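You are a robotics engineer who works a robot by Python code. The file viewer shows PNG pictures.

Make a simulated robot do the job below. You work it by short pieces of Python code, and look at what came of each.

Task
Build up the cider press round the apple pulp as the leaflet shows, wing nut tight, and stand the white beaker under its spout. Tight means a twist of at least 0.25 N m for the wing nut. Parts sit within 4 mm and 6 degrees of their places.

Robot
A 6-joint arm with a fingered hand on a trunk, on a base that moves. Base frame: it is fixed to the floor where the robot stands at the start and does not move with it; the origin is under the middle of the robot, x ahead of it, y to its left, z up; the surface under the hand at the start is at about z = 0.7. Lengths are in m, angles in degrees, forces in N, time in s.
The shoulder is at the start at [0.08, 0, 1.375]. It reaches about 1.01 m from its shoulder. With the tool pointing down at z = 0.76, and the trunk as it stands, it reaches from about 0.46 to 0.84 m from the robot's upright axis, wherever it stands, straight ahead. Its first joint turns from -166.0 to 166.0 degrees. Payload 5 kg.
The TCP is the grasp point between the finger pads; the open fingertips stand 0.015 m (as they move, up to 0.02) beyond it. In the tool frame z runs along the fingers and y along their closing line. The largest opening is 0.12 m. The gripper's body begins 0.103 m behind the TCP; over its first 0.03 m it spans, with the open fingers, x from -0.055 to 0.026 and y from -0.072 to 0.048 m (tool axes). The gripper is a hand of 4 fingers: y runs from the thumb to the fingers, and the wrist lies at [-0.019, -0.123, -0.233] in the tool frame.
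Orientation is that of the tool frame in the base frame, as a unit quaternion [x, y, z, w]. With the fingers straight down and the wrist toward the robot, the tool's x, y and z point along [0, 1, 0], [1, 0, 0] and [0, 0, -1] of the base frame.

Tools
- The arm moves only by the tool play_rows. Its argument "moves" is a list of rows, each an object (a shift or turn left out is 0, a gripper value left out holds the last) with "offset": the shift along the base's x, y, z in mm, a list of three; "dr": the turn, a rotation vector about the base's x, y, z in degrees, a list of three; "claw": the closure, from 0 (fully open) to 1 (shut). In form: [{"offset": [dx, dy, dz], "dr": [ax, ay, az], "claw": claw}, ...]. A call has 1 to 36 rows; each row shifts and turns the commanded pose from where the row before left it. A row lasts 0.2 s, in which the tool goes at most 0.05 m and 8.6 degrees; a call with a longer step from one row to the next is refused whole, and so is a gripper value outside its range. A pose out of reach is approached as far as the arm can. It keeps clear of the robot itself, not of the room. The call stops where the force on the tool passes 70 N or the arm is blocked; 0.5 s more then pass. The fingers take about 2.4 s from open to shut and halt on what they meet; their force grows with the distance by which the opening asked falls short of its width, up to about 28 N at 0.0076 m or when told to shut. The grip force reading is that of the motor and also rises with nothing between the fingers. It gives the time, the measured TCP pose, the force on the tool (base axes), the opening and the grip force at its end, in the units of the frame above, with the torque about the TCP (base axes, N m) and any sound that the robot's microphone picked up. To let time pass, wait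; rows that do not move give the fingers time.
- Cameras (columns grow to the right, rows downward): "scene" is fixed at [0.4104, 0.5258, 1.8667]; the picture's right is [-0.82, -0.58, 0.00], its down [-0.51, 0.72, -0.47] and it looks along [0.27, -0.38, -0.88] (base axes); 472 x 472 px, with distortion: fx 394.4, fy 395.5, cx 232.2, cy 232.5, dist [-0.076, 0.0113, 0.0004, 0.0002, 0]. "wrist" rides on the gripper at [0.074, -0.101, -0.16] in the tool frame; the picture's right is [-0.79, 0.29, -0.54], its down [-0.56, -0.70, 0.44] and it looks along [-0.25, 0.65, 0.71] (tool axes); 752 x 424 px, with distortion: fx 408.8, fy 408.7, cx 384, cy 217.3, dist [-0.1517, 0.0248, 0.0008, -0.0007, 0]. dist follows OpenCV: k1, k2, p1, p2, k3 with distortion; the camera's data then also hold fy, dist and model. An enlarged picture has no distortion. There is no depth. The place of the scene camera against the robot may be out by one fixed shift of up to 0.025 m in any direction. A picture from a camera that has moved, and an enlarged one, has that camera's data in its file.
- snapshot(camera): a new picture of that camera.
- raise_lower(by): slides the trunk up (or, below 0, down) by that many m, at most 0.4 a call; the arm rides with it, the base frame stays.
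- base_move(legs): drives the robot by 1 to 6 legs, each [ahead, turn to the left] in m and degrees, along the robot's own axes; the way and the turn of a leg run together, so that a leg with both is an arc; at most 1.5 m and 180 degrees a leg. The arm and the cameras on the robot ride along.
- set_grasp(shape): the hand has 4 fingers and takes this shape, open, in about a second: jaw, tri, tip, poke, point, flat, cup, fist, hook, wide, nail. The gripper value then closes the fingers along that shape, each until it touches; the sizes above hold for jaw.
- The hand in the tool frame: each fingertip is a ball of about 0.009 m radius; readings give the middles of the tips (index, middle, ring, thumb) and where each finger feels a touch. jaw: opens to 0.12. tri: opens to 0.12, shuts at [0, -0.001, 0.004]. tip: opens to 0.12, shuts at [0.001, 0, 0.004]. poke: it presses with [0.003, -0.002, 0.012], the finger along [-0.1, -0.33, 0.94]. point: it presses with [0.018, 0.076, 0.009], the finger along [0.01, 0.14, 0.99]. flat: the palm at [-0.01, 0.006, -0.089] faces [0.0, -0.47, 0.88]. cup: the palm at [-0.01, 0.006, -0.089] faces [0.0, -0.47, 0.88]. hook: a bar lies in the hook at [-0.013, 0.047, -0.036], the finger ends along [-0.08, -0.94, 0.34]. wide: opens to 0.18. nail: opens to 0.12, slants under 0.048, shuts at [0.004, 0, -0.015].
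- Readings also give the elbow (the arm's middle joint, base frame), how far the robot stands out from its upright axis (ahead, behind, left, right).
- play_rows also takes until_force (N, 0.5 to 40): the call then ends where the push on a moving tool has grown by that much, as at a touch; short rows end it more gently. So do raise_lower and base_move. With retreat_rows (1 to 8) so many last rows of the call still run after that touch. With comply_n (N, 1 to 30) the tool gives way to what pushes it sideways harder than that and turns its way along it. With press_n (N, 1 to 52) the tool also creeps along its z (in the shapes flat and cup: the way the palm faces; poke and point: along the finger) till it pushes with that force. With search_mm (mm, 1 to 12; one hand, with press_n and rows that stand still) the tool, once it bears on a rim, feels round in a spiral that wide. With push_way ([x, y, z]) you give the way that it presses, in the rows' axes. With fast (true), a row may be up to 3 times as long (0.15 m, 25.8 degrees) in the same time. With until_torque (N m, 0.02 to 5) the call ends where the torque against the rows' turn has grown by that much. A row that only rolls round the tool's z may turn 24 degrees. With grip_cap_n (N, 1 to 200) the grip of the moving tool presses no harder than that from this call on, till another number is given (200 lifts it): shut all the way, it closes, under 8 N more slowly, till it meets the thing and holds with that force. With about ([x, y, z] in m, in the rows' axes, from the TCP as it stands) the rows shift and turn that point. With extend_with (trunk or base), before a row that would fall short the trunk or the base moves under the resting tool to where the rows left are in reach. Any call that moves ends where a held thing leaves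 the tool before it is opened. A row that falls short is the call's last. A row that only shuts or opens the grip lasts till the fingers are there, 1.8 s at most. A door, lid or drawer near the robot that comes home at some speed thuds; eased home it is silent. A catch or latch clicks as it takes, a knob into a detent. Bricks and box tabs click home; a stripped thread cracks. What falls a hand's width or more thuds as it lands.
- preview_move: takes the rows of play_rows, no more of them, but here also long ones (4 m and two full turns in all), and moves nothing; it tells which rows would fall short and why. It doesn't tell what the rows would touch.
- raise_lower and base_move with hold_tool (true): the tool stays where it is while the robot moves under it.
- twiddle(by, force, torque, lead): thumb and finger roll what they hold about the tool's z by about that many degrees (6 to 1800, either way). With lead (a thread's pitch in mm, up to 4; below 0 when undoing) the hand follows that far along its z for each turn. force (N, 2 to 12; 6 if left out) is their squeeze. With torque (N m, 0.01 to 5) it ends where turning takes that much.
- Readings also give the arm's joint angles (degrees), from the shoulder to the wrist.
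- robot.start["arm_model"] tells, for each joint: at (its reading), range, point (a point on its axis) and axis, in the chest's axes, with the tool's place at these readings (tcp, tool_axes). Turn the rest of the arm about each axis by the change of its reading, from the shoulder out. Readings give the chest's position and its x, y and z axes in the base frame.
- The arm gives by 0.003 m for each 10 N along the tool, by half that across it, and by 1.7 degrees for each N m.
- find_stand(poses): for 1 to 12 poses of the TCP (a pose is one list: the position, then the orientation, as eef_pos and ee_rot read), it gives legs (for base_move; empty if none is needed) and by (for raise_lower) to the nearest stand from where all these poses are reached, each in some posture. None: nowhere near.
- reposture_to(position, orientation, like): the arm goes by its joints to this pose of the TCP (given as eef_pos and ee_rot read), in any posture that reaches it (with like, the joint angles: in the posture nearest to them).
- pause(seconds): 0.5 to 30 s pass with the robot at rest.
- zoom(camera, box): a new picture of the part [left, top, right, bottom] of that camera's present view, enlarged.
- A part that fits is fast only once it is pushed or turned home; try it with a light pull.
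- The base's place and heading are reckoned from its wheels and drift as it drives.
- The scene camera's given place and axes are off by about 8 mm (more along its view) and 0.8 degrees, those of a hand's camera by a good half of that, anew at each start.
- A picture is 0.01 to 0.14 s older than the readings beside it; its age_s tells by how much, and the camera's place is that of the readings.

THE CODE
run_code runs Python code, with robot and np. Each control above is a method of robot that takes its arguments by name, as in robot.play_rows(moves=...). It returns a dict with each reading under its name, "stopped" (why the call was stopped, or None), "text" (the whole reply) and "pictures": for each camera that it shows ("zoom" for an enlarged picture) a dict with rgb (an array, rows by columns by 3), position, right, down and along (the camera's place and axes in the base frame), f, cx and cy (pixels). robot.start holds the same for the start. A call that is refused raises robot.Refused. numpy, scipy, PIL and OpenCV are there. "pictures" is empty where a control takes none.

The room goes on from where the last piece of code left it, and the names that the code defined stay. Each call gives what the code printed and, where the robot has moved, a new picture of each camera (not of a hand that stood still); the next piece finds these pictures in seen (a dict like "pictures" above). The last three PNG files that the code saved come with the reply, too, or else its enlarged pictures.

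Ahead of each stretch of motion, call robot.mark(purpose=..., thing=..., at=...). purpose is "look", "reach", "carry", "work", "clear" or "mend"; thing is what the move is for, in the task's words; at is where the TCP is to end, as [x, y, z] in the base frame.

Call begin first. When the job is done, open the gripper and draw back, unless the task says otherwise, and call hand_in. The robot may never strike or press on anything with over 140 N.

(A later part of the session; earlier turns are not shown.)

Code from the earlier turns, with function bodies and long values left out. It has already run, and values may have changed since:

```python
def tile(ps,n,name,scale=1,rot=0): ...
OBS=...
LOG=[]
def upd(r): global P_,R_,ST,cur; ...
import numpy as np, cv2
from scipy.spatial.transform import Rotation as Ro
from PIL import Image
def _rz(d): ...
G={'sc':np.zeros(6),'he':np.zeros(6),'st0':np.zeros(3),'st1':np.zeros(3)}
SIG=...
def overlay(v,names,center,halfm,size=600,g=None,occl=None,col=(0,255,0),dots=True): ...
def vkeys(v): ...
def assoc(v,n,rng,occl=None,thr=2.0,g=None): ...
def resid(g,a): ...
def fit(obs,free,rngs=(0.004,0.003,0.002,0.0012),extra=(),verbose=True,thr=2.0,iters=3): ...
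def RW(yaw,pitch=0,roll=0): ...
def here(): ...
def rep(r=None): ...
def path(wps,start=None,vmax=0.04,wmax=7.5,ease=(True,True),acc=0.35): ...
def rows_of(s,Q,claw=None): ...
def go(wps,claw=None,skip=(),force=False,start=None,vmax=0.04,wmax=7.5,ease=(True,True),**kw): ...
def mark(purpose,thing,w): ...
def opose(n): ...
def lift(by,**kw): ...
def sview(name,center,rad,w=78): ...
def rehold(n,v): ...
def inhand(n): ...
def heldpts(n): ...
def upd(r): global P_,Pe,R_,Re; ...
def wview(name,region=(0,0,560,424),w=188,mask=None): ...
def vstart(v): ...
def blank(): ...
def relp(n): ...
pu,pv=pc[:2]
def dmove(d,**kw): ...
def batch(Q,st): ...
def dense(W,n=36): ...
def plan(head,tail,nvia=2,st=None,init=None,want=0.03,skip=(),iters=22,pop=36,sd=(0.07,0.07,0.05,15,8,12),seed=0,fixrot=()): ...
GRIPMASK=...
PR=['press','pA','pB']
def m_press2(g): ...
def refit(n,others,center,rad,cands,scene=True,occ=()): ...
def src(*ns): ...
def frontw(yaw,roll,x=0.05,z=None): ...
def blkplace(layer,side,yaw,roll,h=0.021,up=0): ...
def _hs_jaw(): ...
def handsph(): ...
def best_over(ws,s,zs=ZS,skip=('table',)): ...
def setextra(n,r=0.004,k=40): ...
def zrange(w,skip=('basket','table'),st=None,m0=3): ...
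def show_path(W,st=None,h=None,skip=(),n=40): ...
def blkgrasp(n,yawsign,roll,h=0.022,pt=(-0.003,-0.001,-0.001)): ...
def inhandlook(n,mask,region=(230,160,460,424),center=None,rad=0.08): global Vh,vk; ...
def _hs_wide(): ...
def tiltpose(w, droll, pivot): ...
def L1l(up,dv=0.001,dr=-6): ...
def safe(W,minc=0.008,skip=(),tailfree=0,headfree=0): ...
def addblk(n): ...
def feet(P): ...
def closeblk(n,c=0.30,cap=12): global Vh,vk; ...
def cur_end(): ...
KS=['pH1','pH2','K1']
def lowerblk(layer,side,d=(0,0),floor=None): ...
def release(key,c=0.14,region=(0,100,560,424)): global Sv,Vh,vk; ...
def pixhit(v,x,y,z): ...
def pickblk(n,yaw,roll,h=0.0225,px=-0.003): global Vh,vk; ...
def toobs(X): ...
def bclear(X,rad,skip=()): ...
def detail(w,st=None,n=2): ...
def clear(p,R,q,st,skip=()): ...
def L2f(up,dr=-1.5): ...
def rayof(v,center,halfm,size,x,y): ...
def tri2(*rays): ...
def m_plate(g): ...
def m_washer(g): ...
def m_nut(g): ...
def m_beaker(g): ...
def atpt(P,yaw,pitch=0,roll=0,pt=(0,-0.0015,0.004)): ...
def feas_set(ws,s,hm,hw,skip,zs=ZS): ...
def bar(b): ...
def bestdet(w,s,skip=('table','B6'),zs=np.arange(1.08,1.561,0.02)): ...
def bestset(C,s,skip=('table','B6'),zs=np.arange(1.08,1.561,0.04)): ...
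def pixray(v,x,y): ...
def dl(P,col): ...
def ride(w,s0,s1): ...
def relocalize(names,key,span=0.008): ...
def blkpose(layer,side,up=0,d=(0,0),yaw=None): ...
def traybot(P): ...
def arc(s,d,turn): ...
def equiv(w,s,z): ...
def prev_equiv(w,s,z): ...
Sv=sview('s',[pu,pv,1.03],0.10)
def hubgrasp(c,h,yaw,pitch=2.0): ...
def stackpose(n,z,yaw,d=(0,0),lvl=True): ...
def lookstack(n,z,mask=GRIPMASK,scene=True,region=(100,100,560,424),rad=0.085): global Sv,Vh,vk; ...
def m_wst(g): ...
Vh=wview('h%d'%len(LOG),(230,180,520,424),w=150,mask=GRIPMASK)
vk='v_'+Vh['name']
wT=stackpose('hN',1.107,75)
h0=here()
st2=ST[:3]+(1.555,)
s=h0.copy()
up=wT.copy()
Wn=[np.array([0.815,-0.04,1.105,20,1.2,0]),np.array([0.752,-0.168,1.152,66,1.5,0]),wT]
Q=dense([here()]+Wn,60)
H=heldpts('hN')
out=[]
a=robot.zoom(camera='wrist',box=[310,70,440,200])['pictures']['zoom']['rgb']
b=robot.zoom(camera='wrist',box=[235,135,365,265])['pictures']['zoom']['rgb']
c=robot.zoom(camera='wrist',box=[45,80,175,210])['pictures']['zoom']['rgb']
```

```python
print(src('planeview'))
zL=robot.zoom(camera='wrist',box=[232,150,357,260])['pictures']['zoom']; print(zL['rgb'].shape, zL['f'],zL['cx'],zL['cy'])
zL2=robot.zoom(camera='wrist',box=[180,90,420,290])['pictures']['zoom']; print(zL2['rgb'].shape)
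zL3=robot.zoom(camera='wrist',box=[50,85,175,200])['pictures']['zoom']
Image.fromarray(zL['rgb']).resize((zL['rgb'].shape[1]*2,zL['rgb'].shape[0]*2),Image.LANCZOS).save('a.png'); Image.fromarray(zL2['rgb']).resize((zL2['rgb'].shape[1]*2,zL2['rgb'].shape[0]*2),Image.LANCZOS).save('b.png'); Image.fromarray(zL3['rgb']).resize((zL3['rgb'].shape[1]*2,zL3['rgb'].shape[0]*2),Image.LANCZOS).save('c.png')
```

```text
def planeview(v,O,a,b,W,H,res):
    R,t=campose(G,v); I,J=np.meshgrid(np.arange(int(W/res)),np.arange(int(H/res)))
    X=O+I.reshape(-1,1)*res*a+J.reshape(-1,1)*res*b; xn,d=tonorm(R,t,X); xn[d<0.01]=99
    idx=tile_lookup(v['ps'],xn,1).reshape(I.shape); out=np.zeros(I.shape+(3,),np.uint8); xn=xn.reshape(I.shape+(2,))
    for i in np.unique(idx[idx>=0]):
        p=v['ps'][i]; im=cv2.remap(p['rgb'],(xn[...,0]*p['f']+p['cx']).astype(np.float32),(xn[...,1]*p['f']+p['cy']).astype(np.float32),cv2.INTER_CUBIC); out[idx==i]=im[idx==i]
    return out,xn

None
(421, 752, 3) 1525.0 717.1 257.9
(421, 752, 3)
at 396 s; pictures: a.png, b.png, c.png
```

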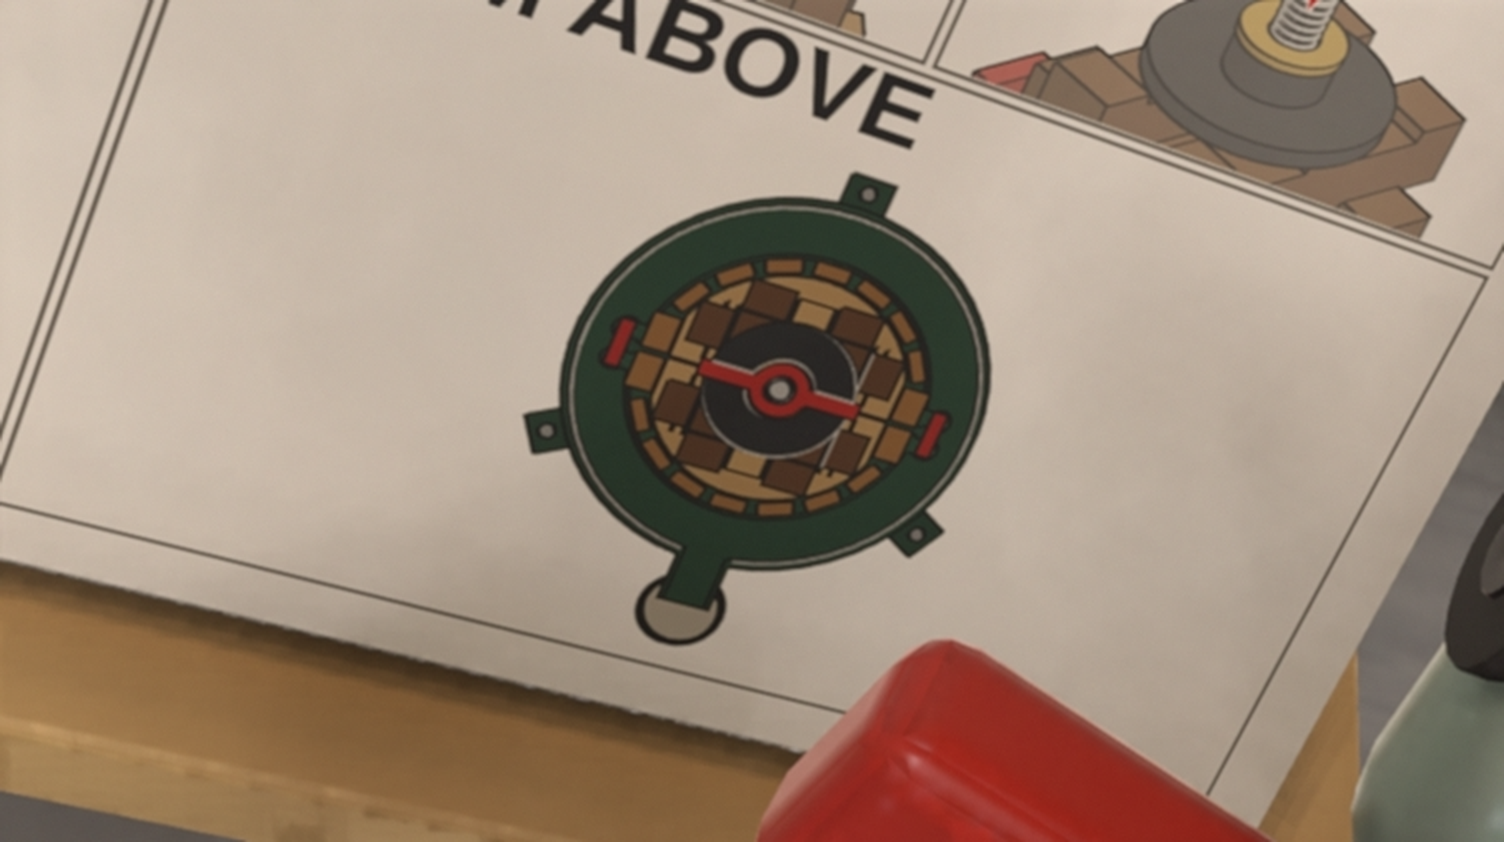

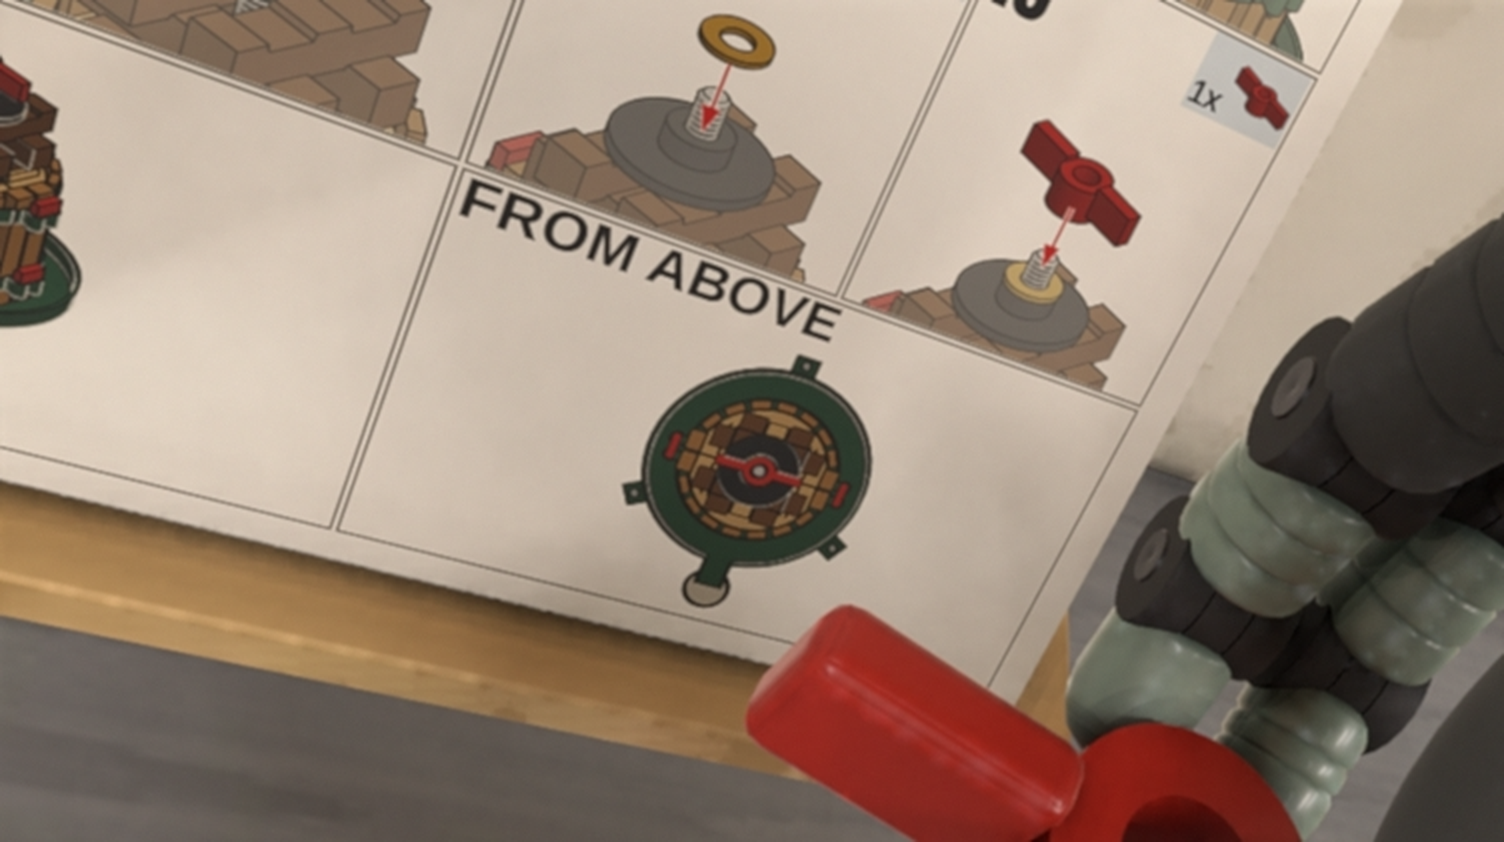

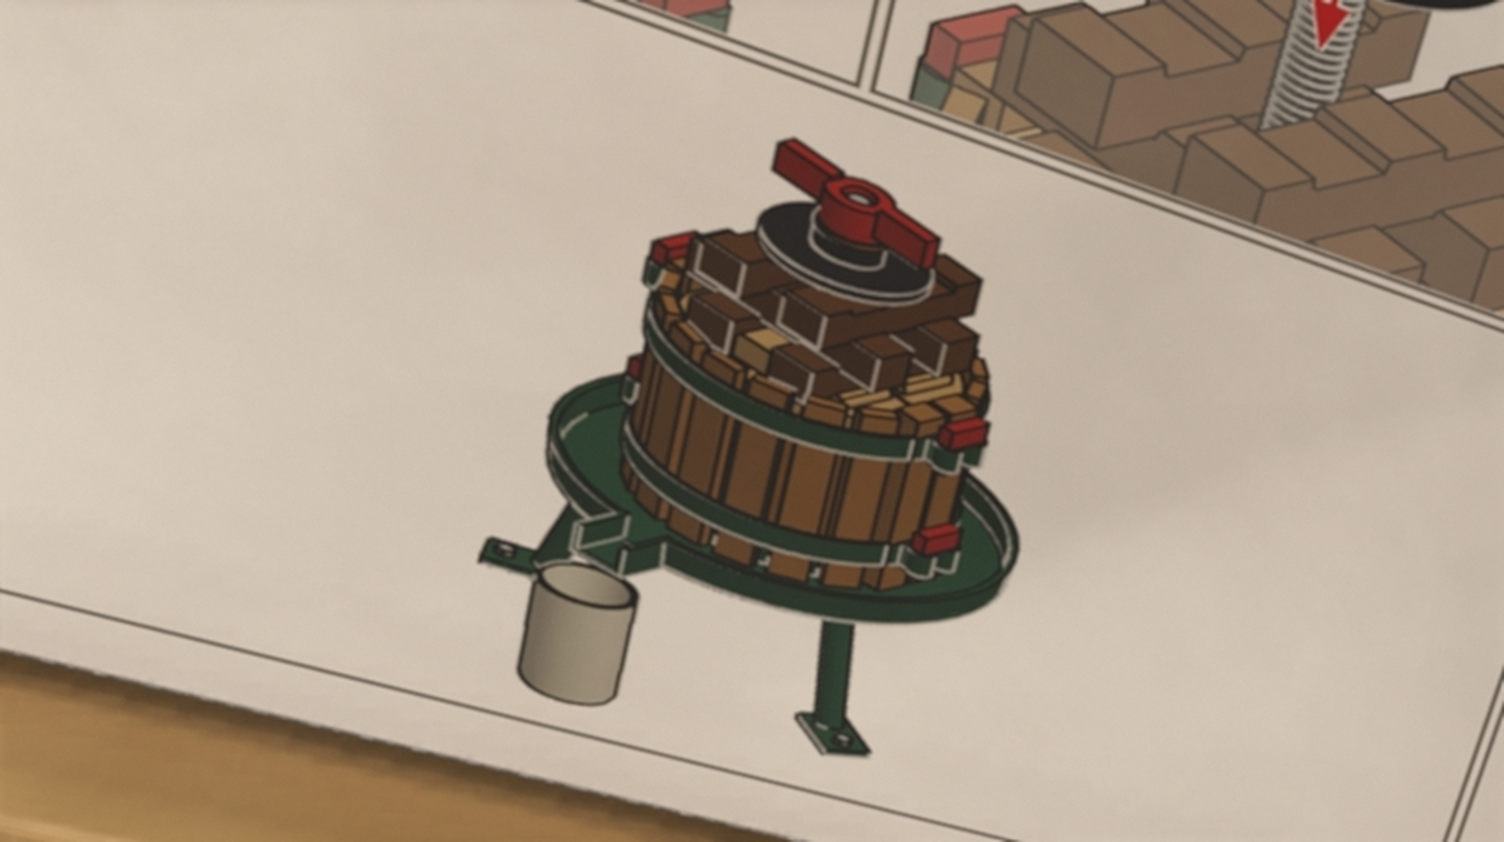

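```python
go(Wn,vmax=0.035,wmax=7)
lookstack('hN',1.10)
Rin,tin=inhand('hN'); print(tin, np.round(Ro.from_matrix(Rin).as_euler('xyz',degrees=True),2))
```

```text
rows 16 joint margin 8.8 min elbow 42 max dq 11 clear (0.041, 'spindle', 15)  [] qend [ -39.   28.    0.   93.   39. -106.  -60.]
t 400.1 stop None W [ 0.7382 -0.1974  1.1291] [74.8  1.9 -0. ] F [-0.5  0.  -2.7] T [-0.   -0.01 -0.02] w 0.031 gf 15.9 trunk 1.558 q [-38.8, 27.6, 0.0, 93.5, 39.5, -106.0, -60.1]
   > touch: [[0.0094, 0.017, 0.0055], [-0.0104, 0.0188, 0.005], -, [-0.0019, -0.0191, 0.0042]]
   > joints allow a turn about the tool's z of: [140.0, -20.0]
   err [0.3 0.  2.1] [-0.24  0.36 -0.08]
h158/hN:55/61,0.15 h158/press:23/99,0.09 h158/pB:60/183,0.18 h158/pH2:32/55,0.34 h158/K1:16/16,0.14 h158/K2:14/19,0.27 h158/K4:18/33,0.17 h158/K5:29/42,0.13 h158/K6:23/24,0.16 h158/pP:74/80,0.10 h158/pW:72/75,0.27 s/hN:59/136,0.53
   v_h158 [-0.0002  0.0006 -0.001  -0.0008 -0.0007  0.0004] +- [0.3 0.3 0.4 1.1 1.  1.3]
   hN [-0.0003 -0.0002  0.0006  0.002  -0.0153 -0.018 ] +- [ 0.2  0.3  0.4 16.9 10.   8.7]
hN ypr [-14.88  -1.16   0.84] rel mm [  1.2   0.7 406.9]
[[-0.0115  0.0236  0.0164]
 [ 0.0117  0.0247  0.016 ]
 [ 0.0341 -0.008   0.0977]
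 [-0.0011 -0.0262  0.0177]]
[-0.0007 -0.0002  0.0209] [178.93   1.04 179.16]
at 400 s; pictures: scene, wrist, a.png
```

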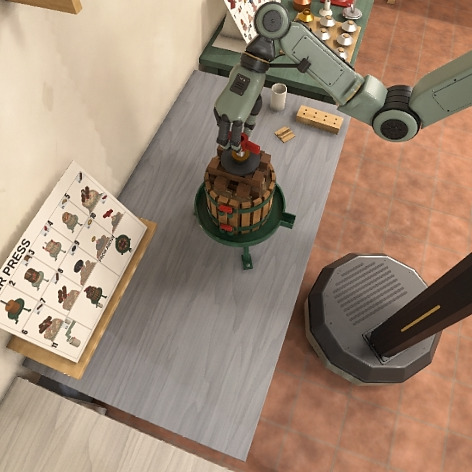

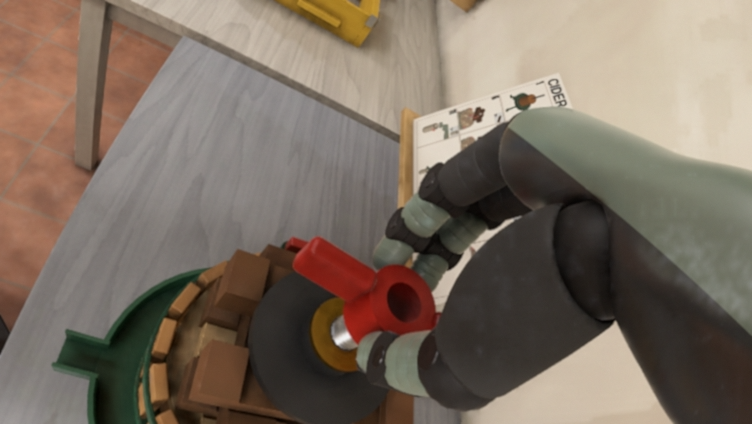

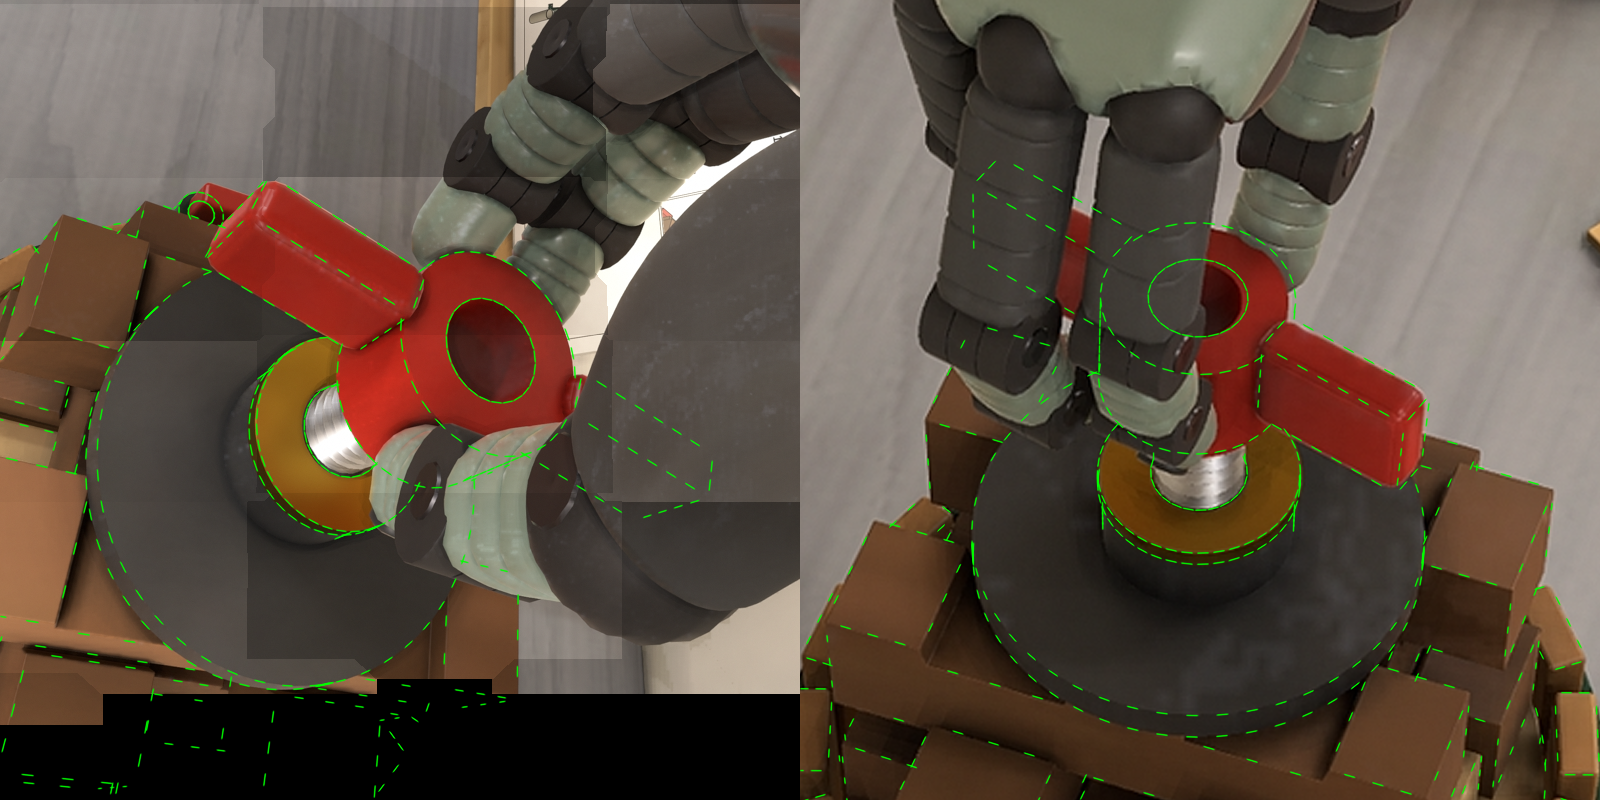

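```python
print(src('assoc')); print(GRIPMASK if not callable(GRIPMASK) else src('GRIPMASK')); print(PR,KS); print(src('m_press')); relp('pW'); relp('pP'); blank()
```

```text
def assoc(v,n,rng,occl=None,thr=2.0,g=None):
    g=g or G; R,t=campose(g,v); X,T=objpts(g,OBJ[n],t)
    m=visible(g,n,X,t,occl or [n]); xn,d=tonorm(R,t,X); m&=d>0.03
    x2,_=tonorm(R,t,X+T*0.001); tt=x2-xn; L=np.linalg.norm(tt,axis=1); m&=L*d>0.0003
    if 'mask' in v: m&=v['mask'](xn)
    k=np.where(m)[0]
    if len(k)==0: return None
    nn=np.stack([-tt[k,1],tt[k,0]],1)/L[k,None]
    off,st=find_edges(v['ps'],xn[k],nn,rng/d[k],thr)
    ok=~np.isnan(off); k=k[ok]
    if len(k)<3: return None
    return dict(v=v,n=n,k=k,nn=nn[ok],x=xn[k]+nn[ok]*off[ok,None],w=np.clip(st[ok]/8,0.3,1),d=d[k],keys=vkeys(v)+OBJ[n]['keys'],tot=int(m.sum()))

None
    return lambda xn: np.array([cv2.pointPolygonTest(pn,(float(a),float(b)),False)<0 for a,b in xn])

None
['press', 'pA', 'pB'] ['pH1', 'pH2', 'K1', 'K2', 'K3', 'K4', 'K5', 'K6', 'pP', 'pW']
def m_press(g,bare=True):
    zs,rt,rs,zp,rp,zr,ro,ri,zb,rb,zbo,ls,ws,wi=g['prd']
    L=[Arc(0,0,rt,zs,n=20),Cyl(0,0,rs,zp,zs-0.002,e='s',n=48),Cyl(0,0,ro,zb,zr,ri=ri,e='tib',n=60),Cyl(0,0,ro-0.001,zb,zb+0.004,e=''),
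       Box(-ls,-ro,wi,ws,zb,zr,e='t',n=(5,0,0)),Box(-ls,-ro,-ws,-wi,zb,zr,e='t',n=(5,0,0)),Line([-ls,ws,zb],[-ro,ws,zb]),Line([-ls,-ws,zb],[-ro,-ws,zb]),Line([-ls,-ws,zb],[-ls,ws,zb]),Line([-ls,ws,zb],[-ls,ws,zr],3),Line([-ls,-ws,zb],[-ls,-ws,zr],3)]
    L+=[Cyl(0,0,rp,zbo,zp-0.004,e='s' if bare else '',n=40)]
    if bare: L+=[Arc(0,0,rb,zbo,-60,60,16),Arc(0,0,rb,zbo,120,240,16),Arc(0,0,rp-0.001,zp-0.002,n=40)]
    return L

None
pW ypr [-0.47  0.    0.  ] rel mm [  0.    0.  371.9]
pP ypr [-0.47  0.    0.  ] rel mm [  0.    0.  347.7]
at 400 s; pictures: z.png
```

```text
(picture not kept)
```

```python
def polymask(v,poly,keep=False):
    xc,half,size=v['last']; pn=(((np.array(poly,float)+0.5)/size*2*half-half+xc)).astype(np.float32)
    return lambda xn: np.array([(cv2.pointPolygonTest(pn,(float(a),float(b)),False)<0)!=keep for a,b in xn])
overlay(Sv,['hN'],[pu,pv,1.10],0.085,800)
Sv['mask']=polymask(Sv,[(90,0),(430,0),(428,150),(412,340),(422,440),(390,480),(300,430),(235,440),(170,405),(110,340)])
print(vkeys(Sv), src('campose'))
oc_=['hN']+PR+KS
A=[assoc(Sv,k,0.0015,oc_) for k in ('pW','pP','press','hN')]
for a in A:
    if a:
        r=resid(G,a); J=a['nn']; s=np.linalg.lstsq(J,r,rcond=None)[0]; print(a['n'],len(r),np.round(s*1e3,2),np.round(np.median(np.abs(r))*1e3,2),np.round(np.median(np.abs(r-J@s))*1e3,2))
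O=[(Vh,k,oc_) for k in oc_]+[(Sv,'hN',oc_)]
fit(O,[vk,'hN'],rngs=(0.0015,0.001),verbose=2); relp('hN')
tile([overlay(v,oc_,[pu,pv,1.105],0.06,900) for v in (Vh,Sv)],2,'a.png')
```

```text
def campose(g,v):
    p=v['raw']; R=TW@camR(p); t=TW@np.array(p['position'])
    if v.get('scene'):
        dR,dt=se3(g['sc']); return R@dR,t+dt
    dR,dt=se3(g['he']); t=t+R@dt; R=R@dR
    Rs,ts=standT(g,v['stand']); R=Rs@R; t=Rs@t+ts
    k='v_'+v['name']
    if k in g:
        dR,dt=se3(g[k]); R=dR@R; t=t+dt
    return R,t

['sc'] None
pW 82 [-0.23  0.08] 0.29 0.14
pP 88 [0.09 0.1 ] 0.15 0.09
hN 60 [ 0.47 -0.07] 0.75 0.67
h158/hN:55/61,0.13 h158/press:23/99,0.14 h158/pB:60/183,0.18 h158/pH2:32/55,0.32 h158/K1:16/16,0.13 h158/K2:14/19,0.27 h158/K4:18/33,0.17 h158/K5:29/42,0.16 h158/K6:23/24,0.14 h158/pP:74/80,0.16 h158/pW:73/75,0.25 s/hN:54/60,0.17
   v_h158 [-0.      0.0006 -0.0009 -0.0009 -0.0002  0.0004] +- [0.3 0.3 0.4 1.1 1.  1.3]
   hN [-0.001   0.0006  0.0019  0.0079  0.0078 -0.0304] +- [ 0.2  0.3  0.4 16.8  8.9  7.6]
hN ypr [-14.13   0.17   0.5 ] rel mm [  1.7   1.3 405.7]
at 400 s; pictures: a.png
```

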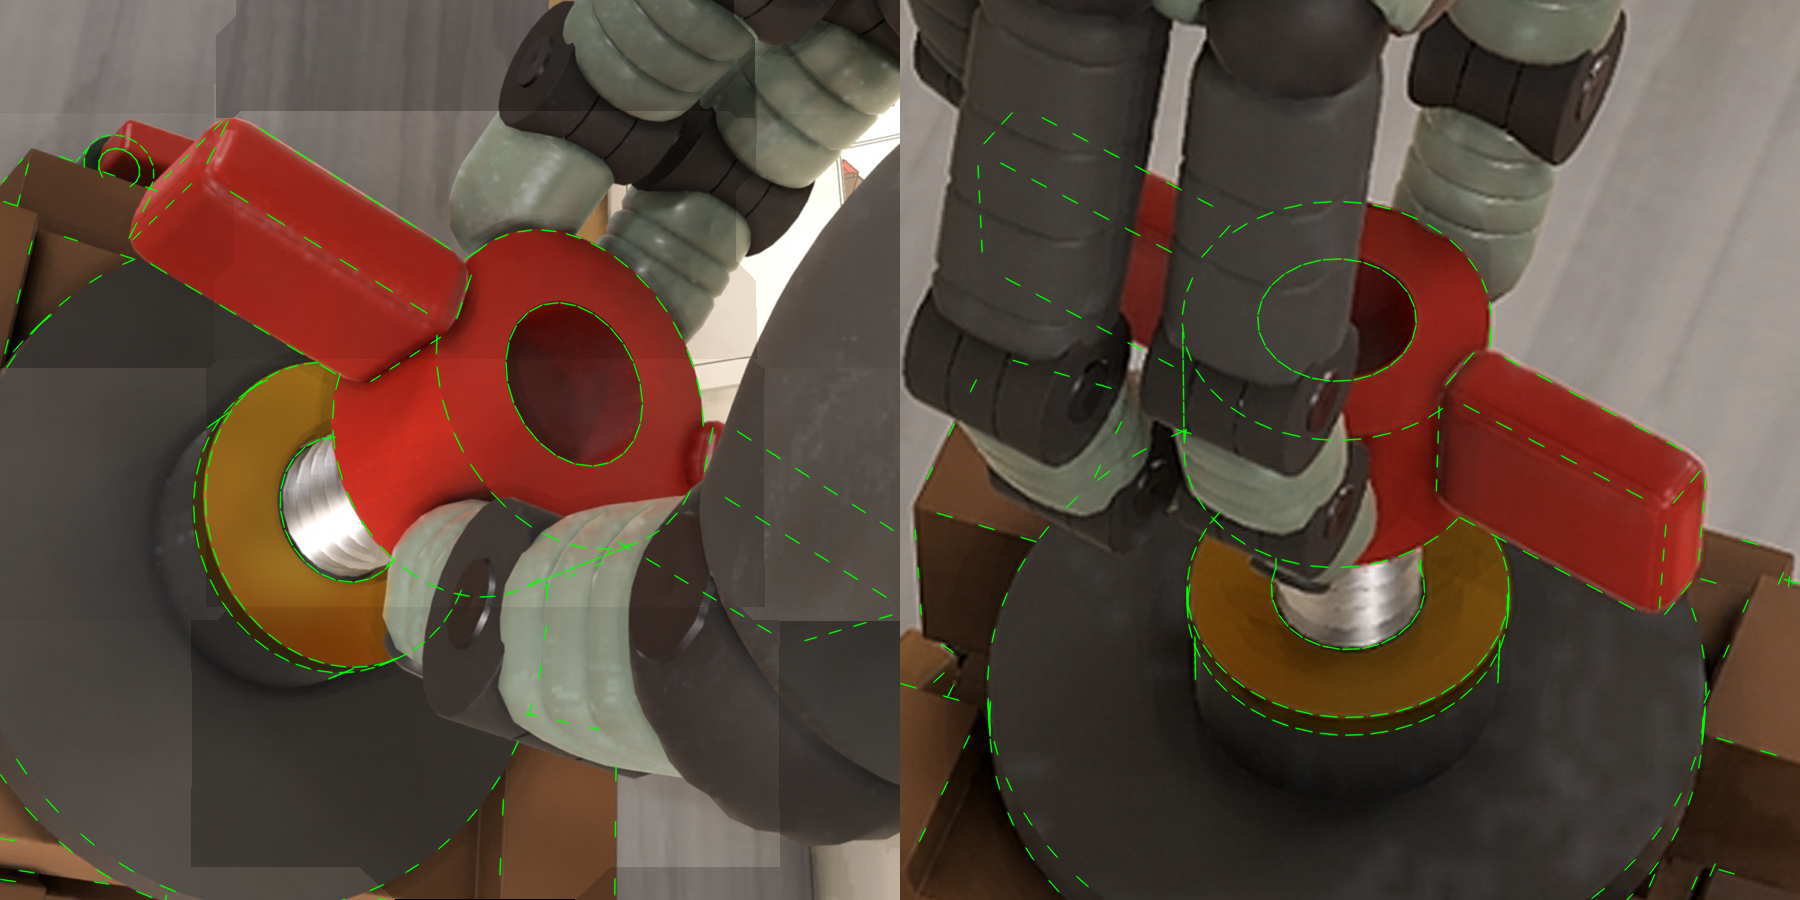

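```python
s0=vstart(Vh); w1=stackpose('hN',1.1015,s0[3]); w2=stackpose('hN',1.090,s0[3]); print(s0,w1)
mark('carry','wing nut',w2)
go([w1,w2],start=s0,vmax=0.003,ease=(False,False),force=True,until_force=3.0)
def looknut(z=1.10,rad=0.06,scene=True,poly=None,mask=GRIPMASK):
    global Vh,Sv,vk
    Vh=wview('h%d'%len(LOG),(100,100,560,424),w=150,mask=mask); rehold('hN',Vh); vk='v_'+Vh['name']; SIG[vk]=np.r_[[0.002]*3,[0.002]*3]; oc_=['hN']+PR+KS
    O=[(Vh,k,oc_) for k in oc_]; fit(O,[vk,'hN'],rngs=(0.003,0.002),verbose=False)
    if scene:
        Sv=sview('s',[pu,pv,z],0.085); Sv['mask']=redmask(Sv); O.append((Sv,'hN',oc_))
    fit(O,[vk,'hN'],rngs=(0.0015,0.001),verbose=2); relp('hN')
    Rin,tin=inhand('hN'); print(np.round((np.array(cur['fingertips'])-tin)@Rin,4))
    tile([overlay(v,oc_,[pu,pv,z],rad,800) for v in ([Vh,Sv] if scene else [Vh])],2 if scene else 1,'a.png')
def redmask(v,z=1.10,rad=0.085,dil=3):
    im=overlay(v,[],[pu,pv,z],rad,800).astype(float); xc,half,size=v['last']
    red=((im[...,0]>2.2*im[...,1])&(im[...,0]>2.2*im[...,2])&(im[...,0]>50)).astype(np.uint8); red=cv2.dilate(cv2.morphologyEx(red,cv2.MORPH_OPEN,np.ones((5,5),np.uint8)),np.ones((2*dil+3,2*dil+3),np.uint8))
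    def f(xn):
        p=np.round((xn-xc+half)/(2*half)*size-0.5).astype(int); ok=(p>=0).all(1)&(p<size).all(1); o=np.zeros(len(p),bool); o[ok]=red[p[ok,1],p[ok,0]]>0; return o
    return f
looknut()
```

```text
[ 0.7382 -0.1968  1.1282 74.7855  1.8874 -0.0726] [ 0.7365 -0.1979  1.1237 74.7855  1.3962 -0.2517]
rows 6 joint margin 9.1 min elbow 92 max dq 0 clear (0.029, 'spindle', 5)  [] qend [ -39.   27.    0.   92.   39. -104.  -62.]
t 401.6 stop stopped in row 5: the force on the tool changed by as much as was asked; the commanded pose now lies on the row's line, as far along as the tool got W [ 0.7361 -0.1983  1.1182] [74.7  1.4 -0.3] F [ 1.6  0.6 -0.7] T [ 0.02 -0.01  0.04] w 0.0311 gf 16.1 trunk 1.557 q [-38.9, 26.8, 0.0, 93.3, 38.7, -105.1, -61.0]
   > touch: [[0.0093, 0.0181, 0.0052], [-0.0098, 0.0189, 0.005], -, [-0.0019, -0.019, 0.0036]]
   > joints allow a turn about the tool's z of: [140.0, -20.0]
   > stopped in row 5: the force on the tool changed by as much as was asked; the commanded pose now lies on the row's line, as far along as the tool got
   err [-0.3 -0.4  6. ] [-0.13  0.02 -0.09]
h159/hN:56/60,0.10 h159/press:22/96,0.04 h159/pB:61/187,0.18 h159/pH2:34/54,0.34 h159/K1:16/16,0.13 h159/K2:16/19,0.31 h159/K4:19/31,0.13 h159/K5:33/41,0.16 h159/K6:23/23,0.14 h159/pP:71/79,0.11 h159/pW:49/52,0.30 s/hN:43/56,0.37
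   v_h159 [ 0.0001  0.0006  0.0002 -0.0003 -0.0002  0.0006] +- [0.3 0.3 0.4 1.1 1.  1.2]
   hN [-0.0006  0.0003  0.0008  0.0051  0.0073 -0.0329] +- [ 0.2  0.3  0.5 17.1 10.6  8.9]
hN ypr [-14.09  -0.13   0.16] rel mm [ -0.7   0.1 396.9]
[[-0.011   0.0244  0.0163]
 [ 0.0119  0.024   0.0165]
 [ 0.0319 -0.0093  0.0986]
 [-0.0017 -0.0267  0.0177]]
at 402 s; pictures: scene, wrist, a.png
```

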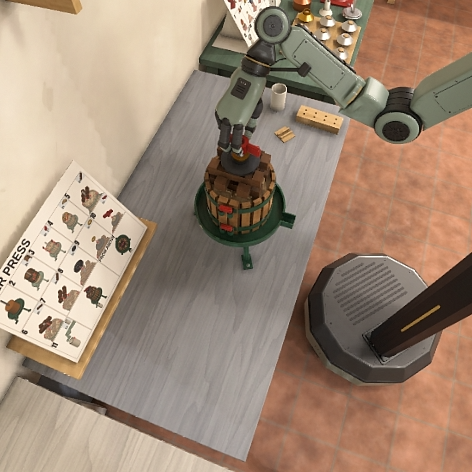

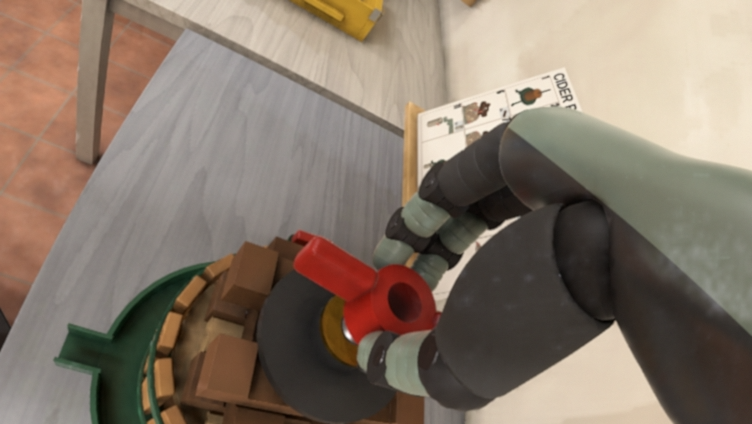

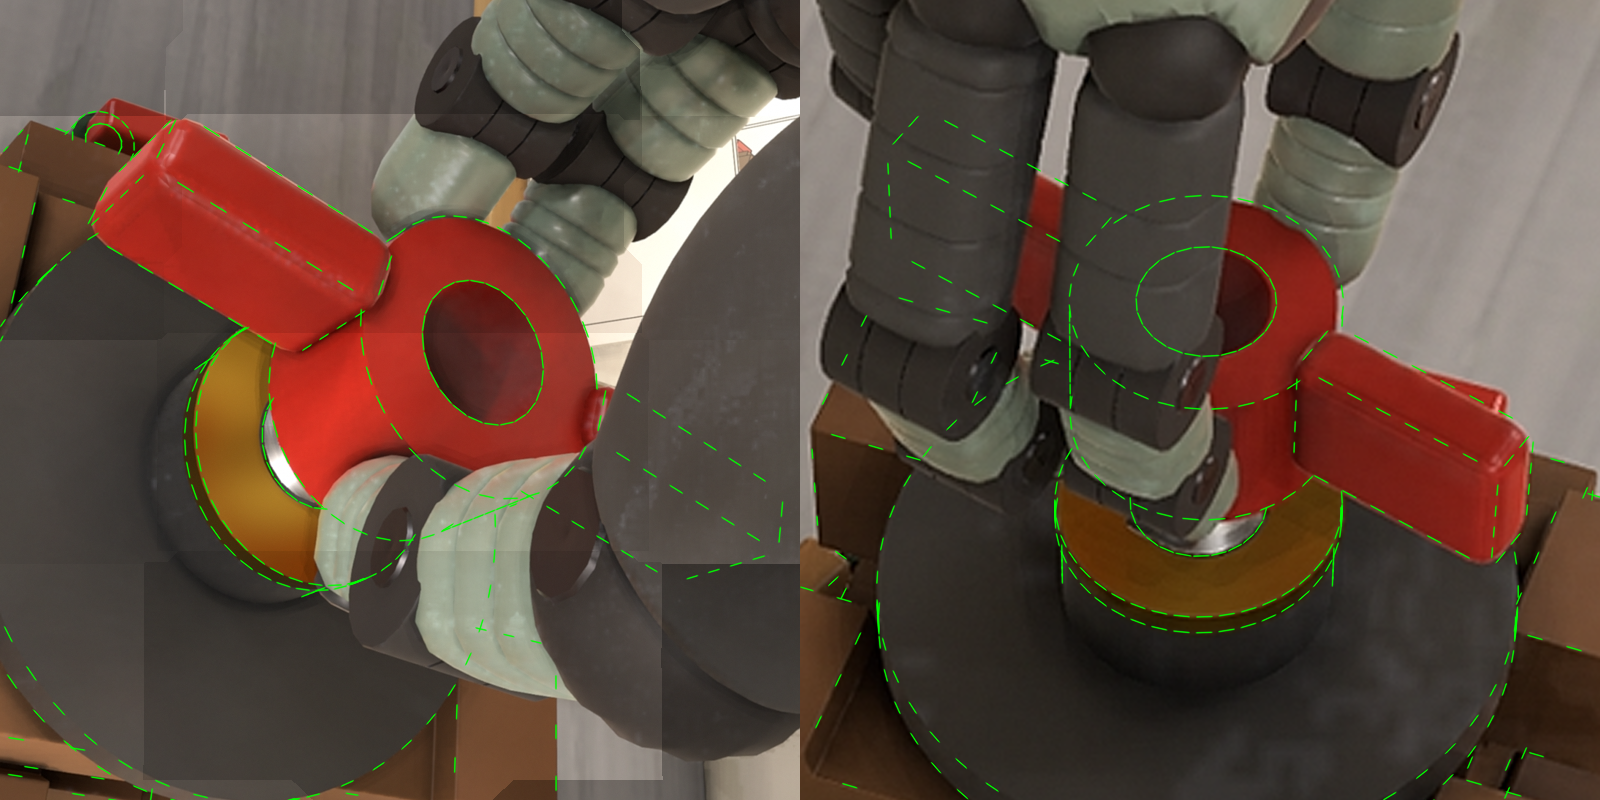

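```python
def rotabout(w,c,a,dz=0):
    Rz=_rz(a); p=np.r_[c[:2],0]+Rz@(w[:3]-np.r_[c[:2],0])+[0,0,dz]; return np.r_[p,w[3]+a,w[4],w[5]]
s0=vstart(Vh); Rn,tn=opose('hN'); print(s0,tn)
s1=s0.copy(); s1[:2]+=[0.0006,0.0001]
cax=tn[:2]+[0.0006,0.0001]
W=[rotabout(s1,cax,a) for a in np.linspace(-10,-130,7)]
print(np.round(W,4))
s,Qs=path(W,s0,0.04,7.5); rows=rows_of(s,Qs); print(len(rows),robot.preview_move(moves=rows)['text'])
Q=np.array(Qs); q,ov,X,rad,_,_=batch(Q,ST); c,nm=bclear(X,rad,('spindle',)); print(np.round(c*1e3),nm[c.argmin()],np.round(q[:,5]))
blank()
```

```text
[ 0.7362 -0.1977  1.1184 74.6916  1.4052 -0.3527] [ 0.7371 -0.1971  1.0973]
[[  0.7367  -0.1974   1.1184  64.6916   1.4052  -0.3527]
 [  0.7366  -0.1971   1.1184  44.6916   1.4052  -0.3527]
 [  0.7367  -0.1967   1.1184  24.6916   1.4052  -0.3527]
 [  0.7368  -0.1964   1.1184   4.6916   1.4052  -0.3527]
 [  0.7371  -0.1961   1.1184 -15.3084   1.4052  -0.3527]
 [  0.7374  -0.196    1.1184 -35.3084   1.4052  -0.3527]
 [  0.7378  -0.1959   1.1184 -55.3084   1.4052  -0.3527]]
20 every row is in reach
fingertips at the last pose, as now bent (base frame): [[0.795, -0.013, 1.114], [0.78, -0.03, 1.114], [0.741, -0.025, 1.196], [0.749, 0.012, 1.115]]
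[18. 18. 18. 18. 18. 18. 18. 18. 18. 18. 18. 18. 18. 18. 18. 18. 18. 18. 18. 18.] pW [-104. -102.  -99.  -97.  -95.  -93.  -91.  -90.  -89.  -89.  -89.  -91.  -92.  -94.  -97. -100. -103. -106. -108. -109.]
at 402 s; pictures: scene, wrist, z.png
```

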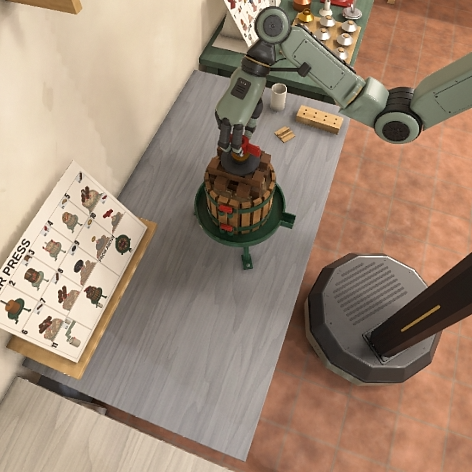

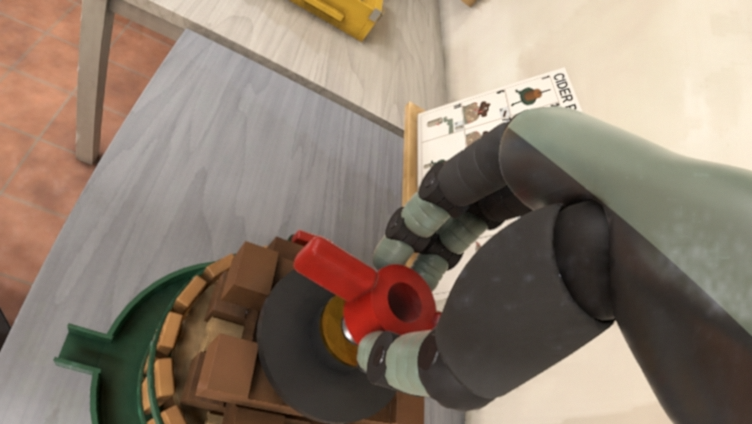

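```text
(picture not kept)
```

```python
mark('work','wing nut',W[-1])
upd(robot.play_rows(moves=rows,press_n=2.5,push_way=[0,0,-1],until_torque=0.2)); rep()
looknut()
```

```text
t 405.9 stop None W [ 0.738  -0.1966  1.1164] [-55.2   1.4   0. ] F [ 1.  3. -2.] T [ 0.01  0.02 -0.01] w 0.0322 gf 15.9 trunk 1.557 q [-65.1, 23.4, 0.0, 98.6, -40.2, -108.7, 61.8]
   > touch: [[0.0092, 0.0174, 0.0044], [-0.0099, 0.0185, 0.0041], -, [-0.0006, -0.0194, 0.0028]]
   > joints allow a turn about the tool's z of: [10.0, -150.0]
h160/hN:57/58,0.07 h160/press:24/103,0.11 h160/pA:79/130,0.20 h160/pB:5/129,0.12 h160/pH1:24/25,0.16 h160/pH2:10/24,0.40 h160/K1:12/20,0.12 h160/K3:19/22,0.12 h160/K4:6/18,0.13 h160/K5:17/20,0.11 h160/K6:25/46,0.12 h160/pP:73/77,0.08 h160/pW:39/42,0.21 s/hN:73/77,0.25
   v_h160 [-0.      0.0004  0.0006 -0.0007 -0.0006  0.0007] +- [0.3 0.3 0.3 1.1 0.8 1.2]
   hN [-0.0003 -0.001   0.0003  0.0175  0.0042 -0.0513] +- [ 0.3  0.6  0.8 14.3 12.1  9.5]
hN ypr [-142.93    0.05   -0.47] rel mm [ -0.3   1.3 396. ]
[[-0.0099  0.026   0.0181]
 [ 0.0127  0.0252  0.0163]
 [ 0.0325 -0.0087  0.0979]
 [-0.0019 -0.0254  0.017 ]]
at 406 s; pictures: scene, wrist, a.png
```

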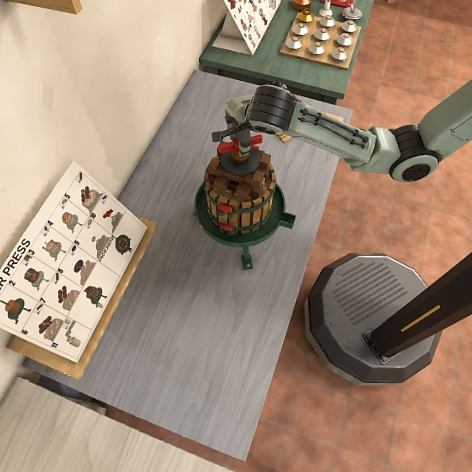

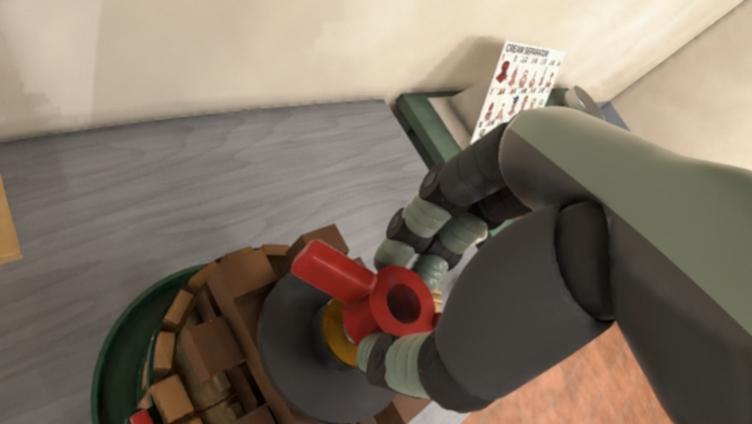

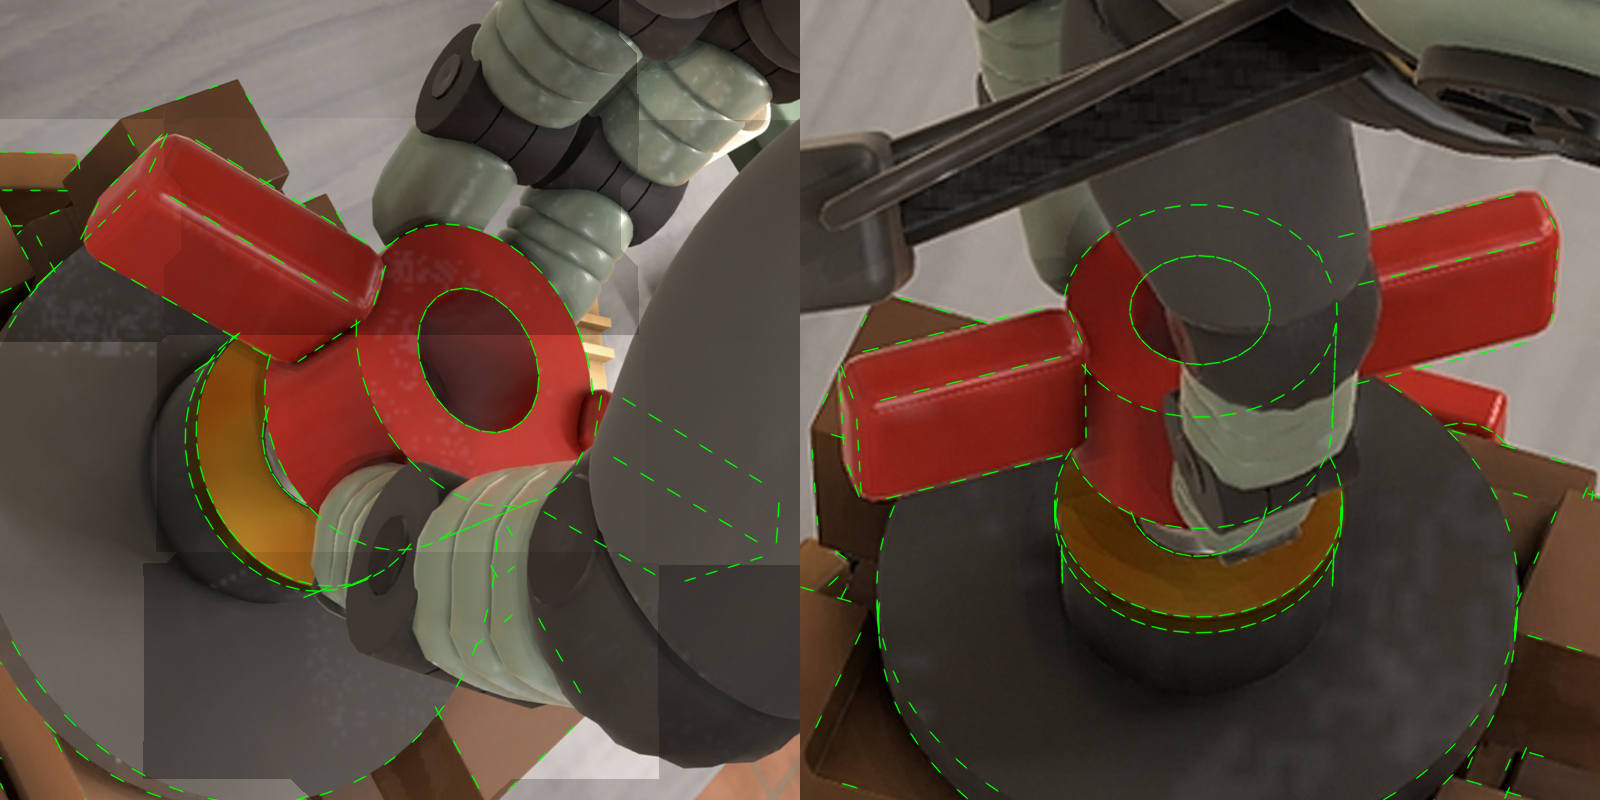

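```python
w=vstart(Vh); w[2]+=0.002; mark('work','wing nut',w)
upd(robot.play_rows(moves=[dmove([0.4,1.0,1.0]),dmove([0,0,1.2])],until_force=6)); rep()
looknut()
```

```text
t 406.5 stop None W [ 0.7381 -0.1966  1.1165] [-55.3   1.3  -0.1] F [ 1.5  2.1 -4.6] T [ 0.02 -0.01  0.02] w 0.0322 gf 16.0 trunk 1.557 q [-65.1, 23.5, 0.0, 98.5, -40.2, -108.9, 61.7]
   > touch: [[0.009, 0.0184, 0.0036], [-0.0103, 0.0177, 0.0039], -, [-0.0021, -0.0183, 0.0036]]
   > joints allow a turn about the tool's z of: [10.0, -150.0]
h161/hN:59/59,0.06 h161/press:23/103,0.10 h161/pA:78/131,0.19 h161/pB:5/130,0.15 h161/pH1:24/25,0.15 h161/pH2:9/23,0.39 h161/K1:13/20,0.17 h161/K3:21/22,0.12 h161/K4:6/19,0.14 h161/K5:17/20,0.06 h161/K6:25/46,0.15 h161/pP:73/77,0.10 h161/pW:39/43,0.20 s/hN:74/77,0.24
   v_h161 [ 0.      0.0006  0.0007 -0.001  -0.0005 -0.0002] +- [0.3 0.3 0.3 1.1 0.8 1.3]
   hN [-0.0003 -0.001   0.0005  0.0157  0.0062 -0.0479] +- [ 0.3  0.5  0.8 14.  11.8  9.4]
hN ypr [-143.18   -0.01   -0.45] rel mm [ -0.3   1.4 396.1]
[[-0.01    0.0259  0.0182]
 [ 0.0126  0.0251  0.0165]
 [ 0.0323 -0.0085  0.0981]
 [-0.0018 -0.0254  0.0172]]
at 407 s; pictures: scene, wrist, a.png
```

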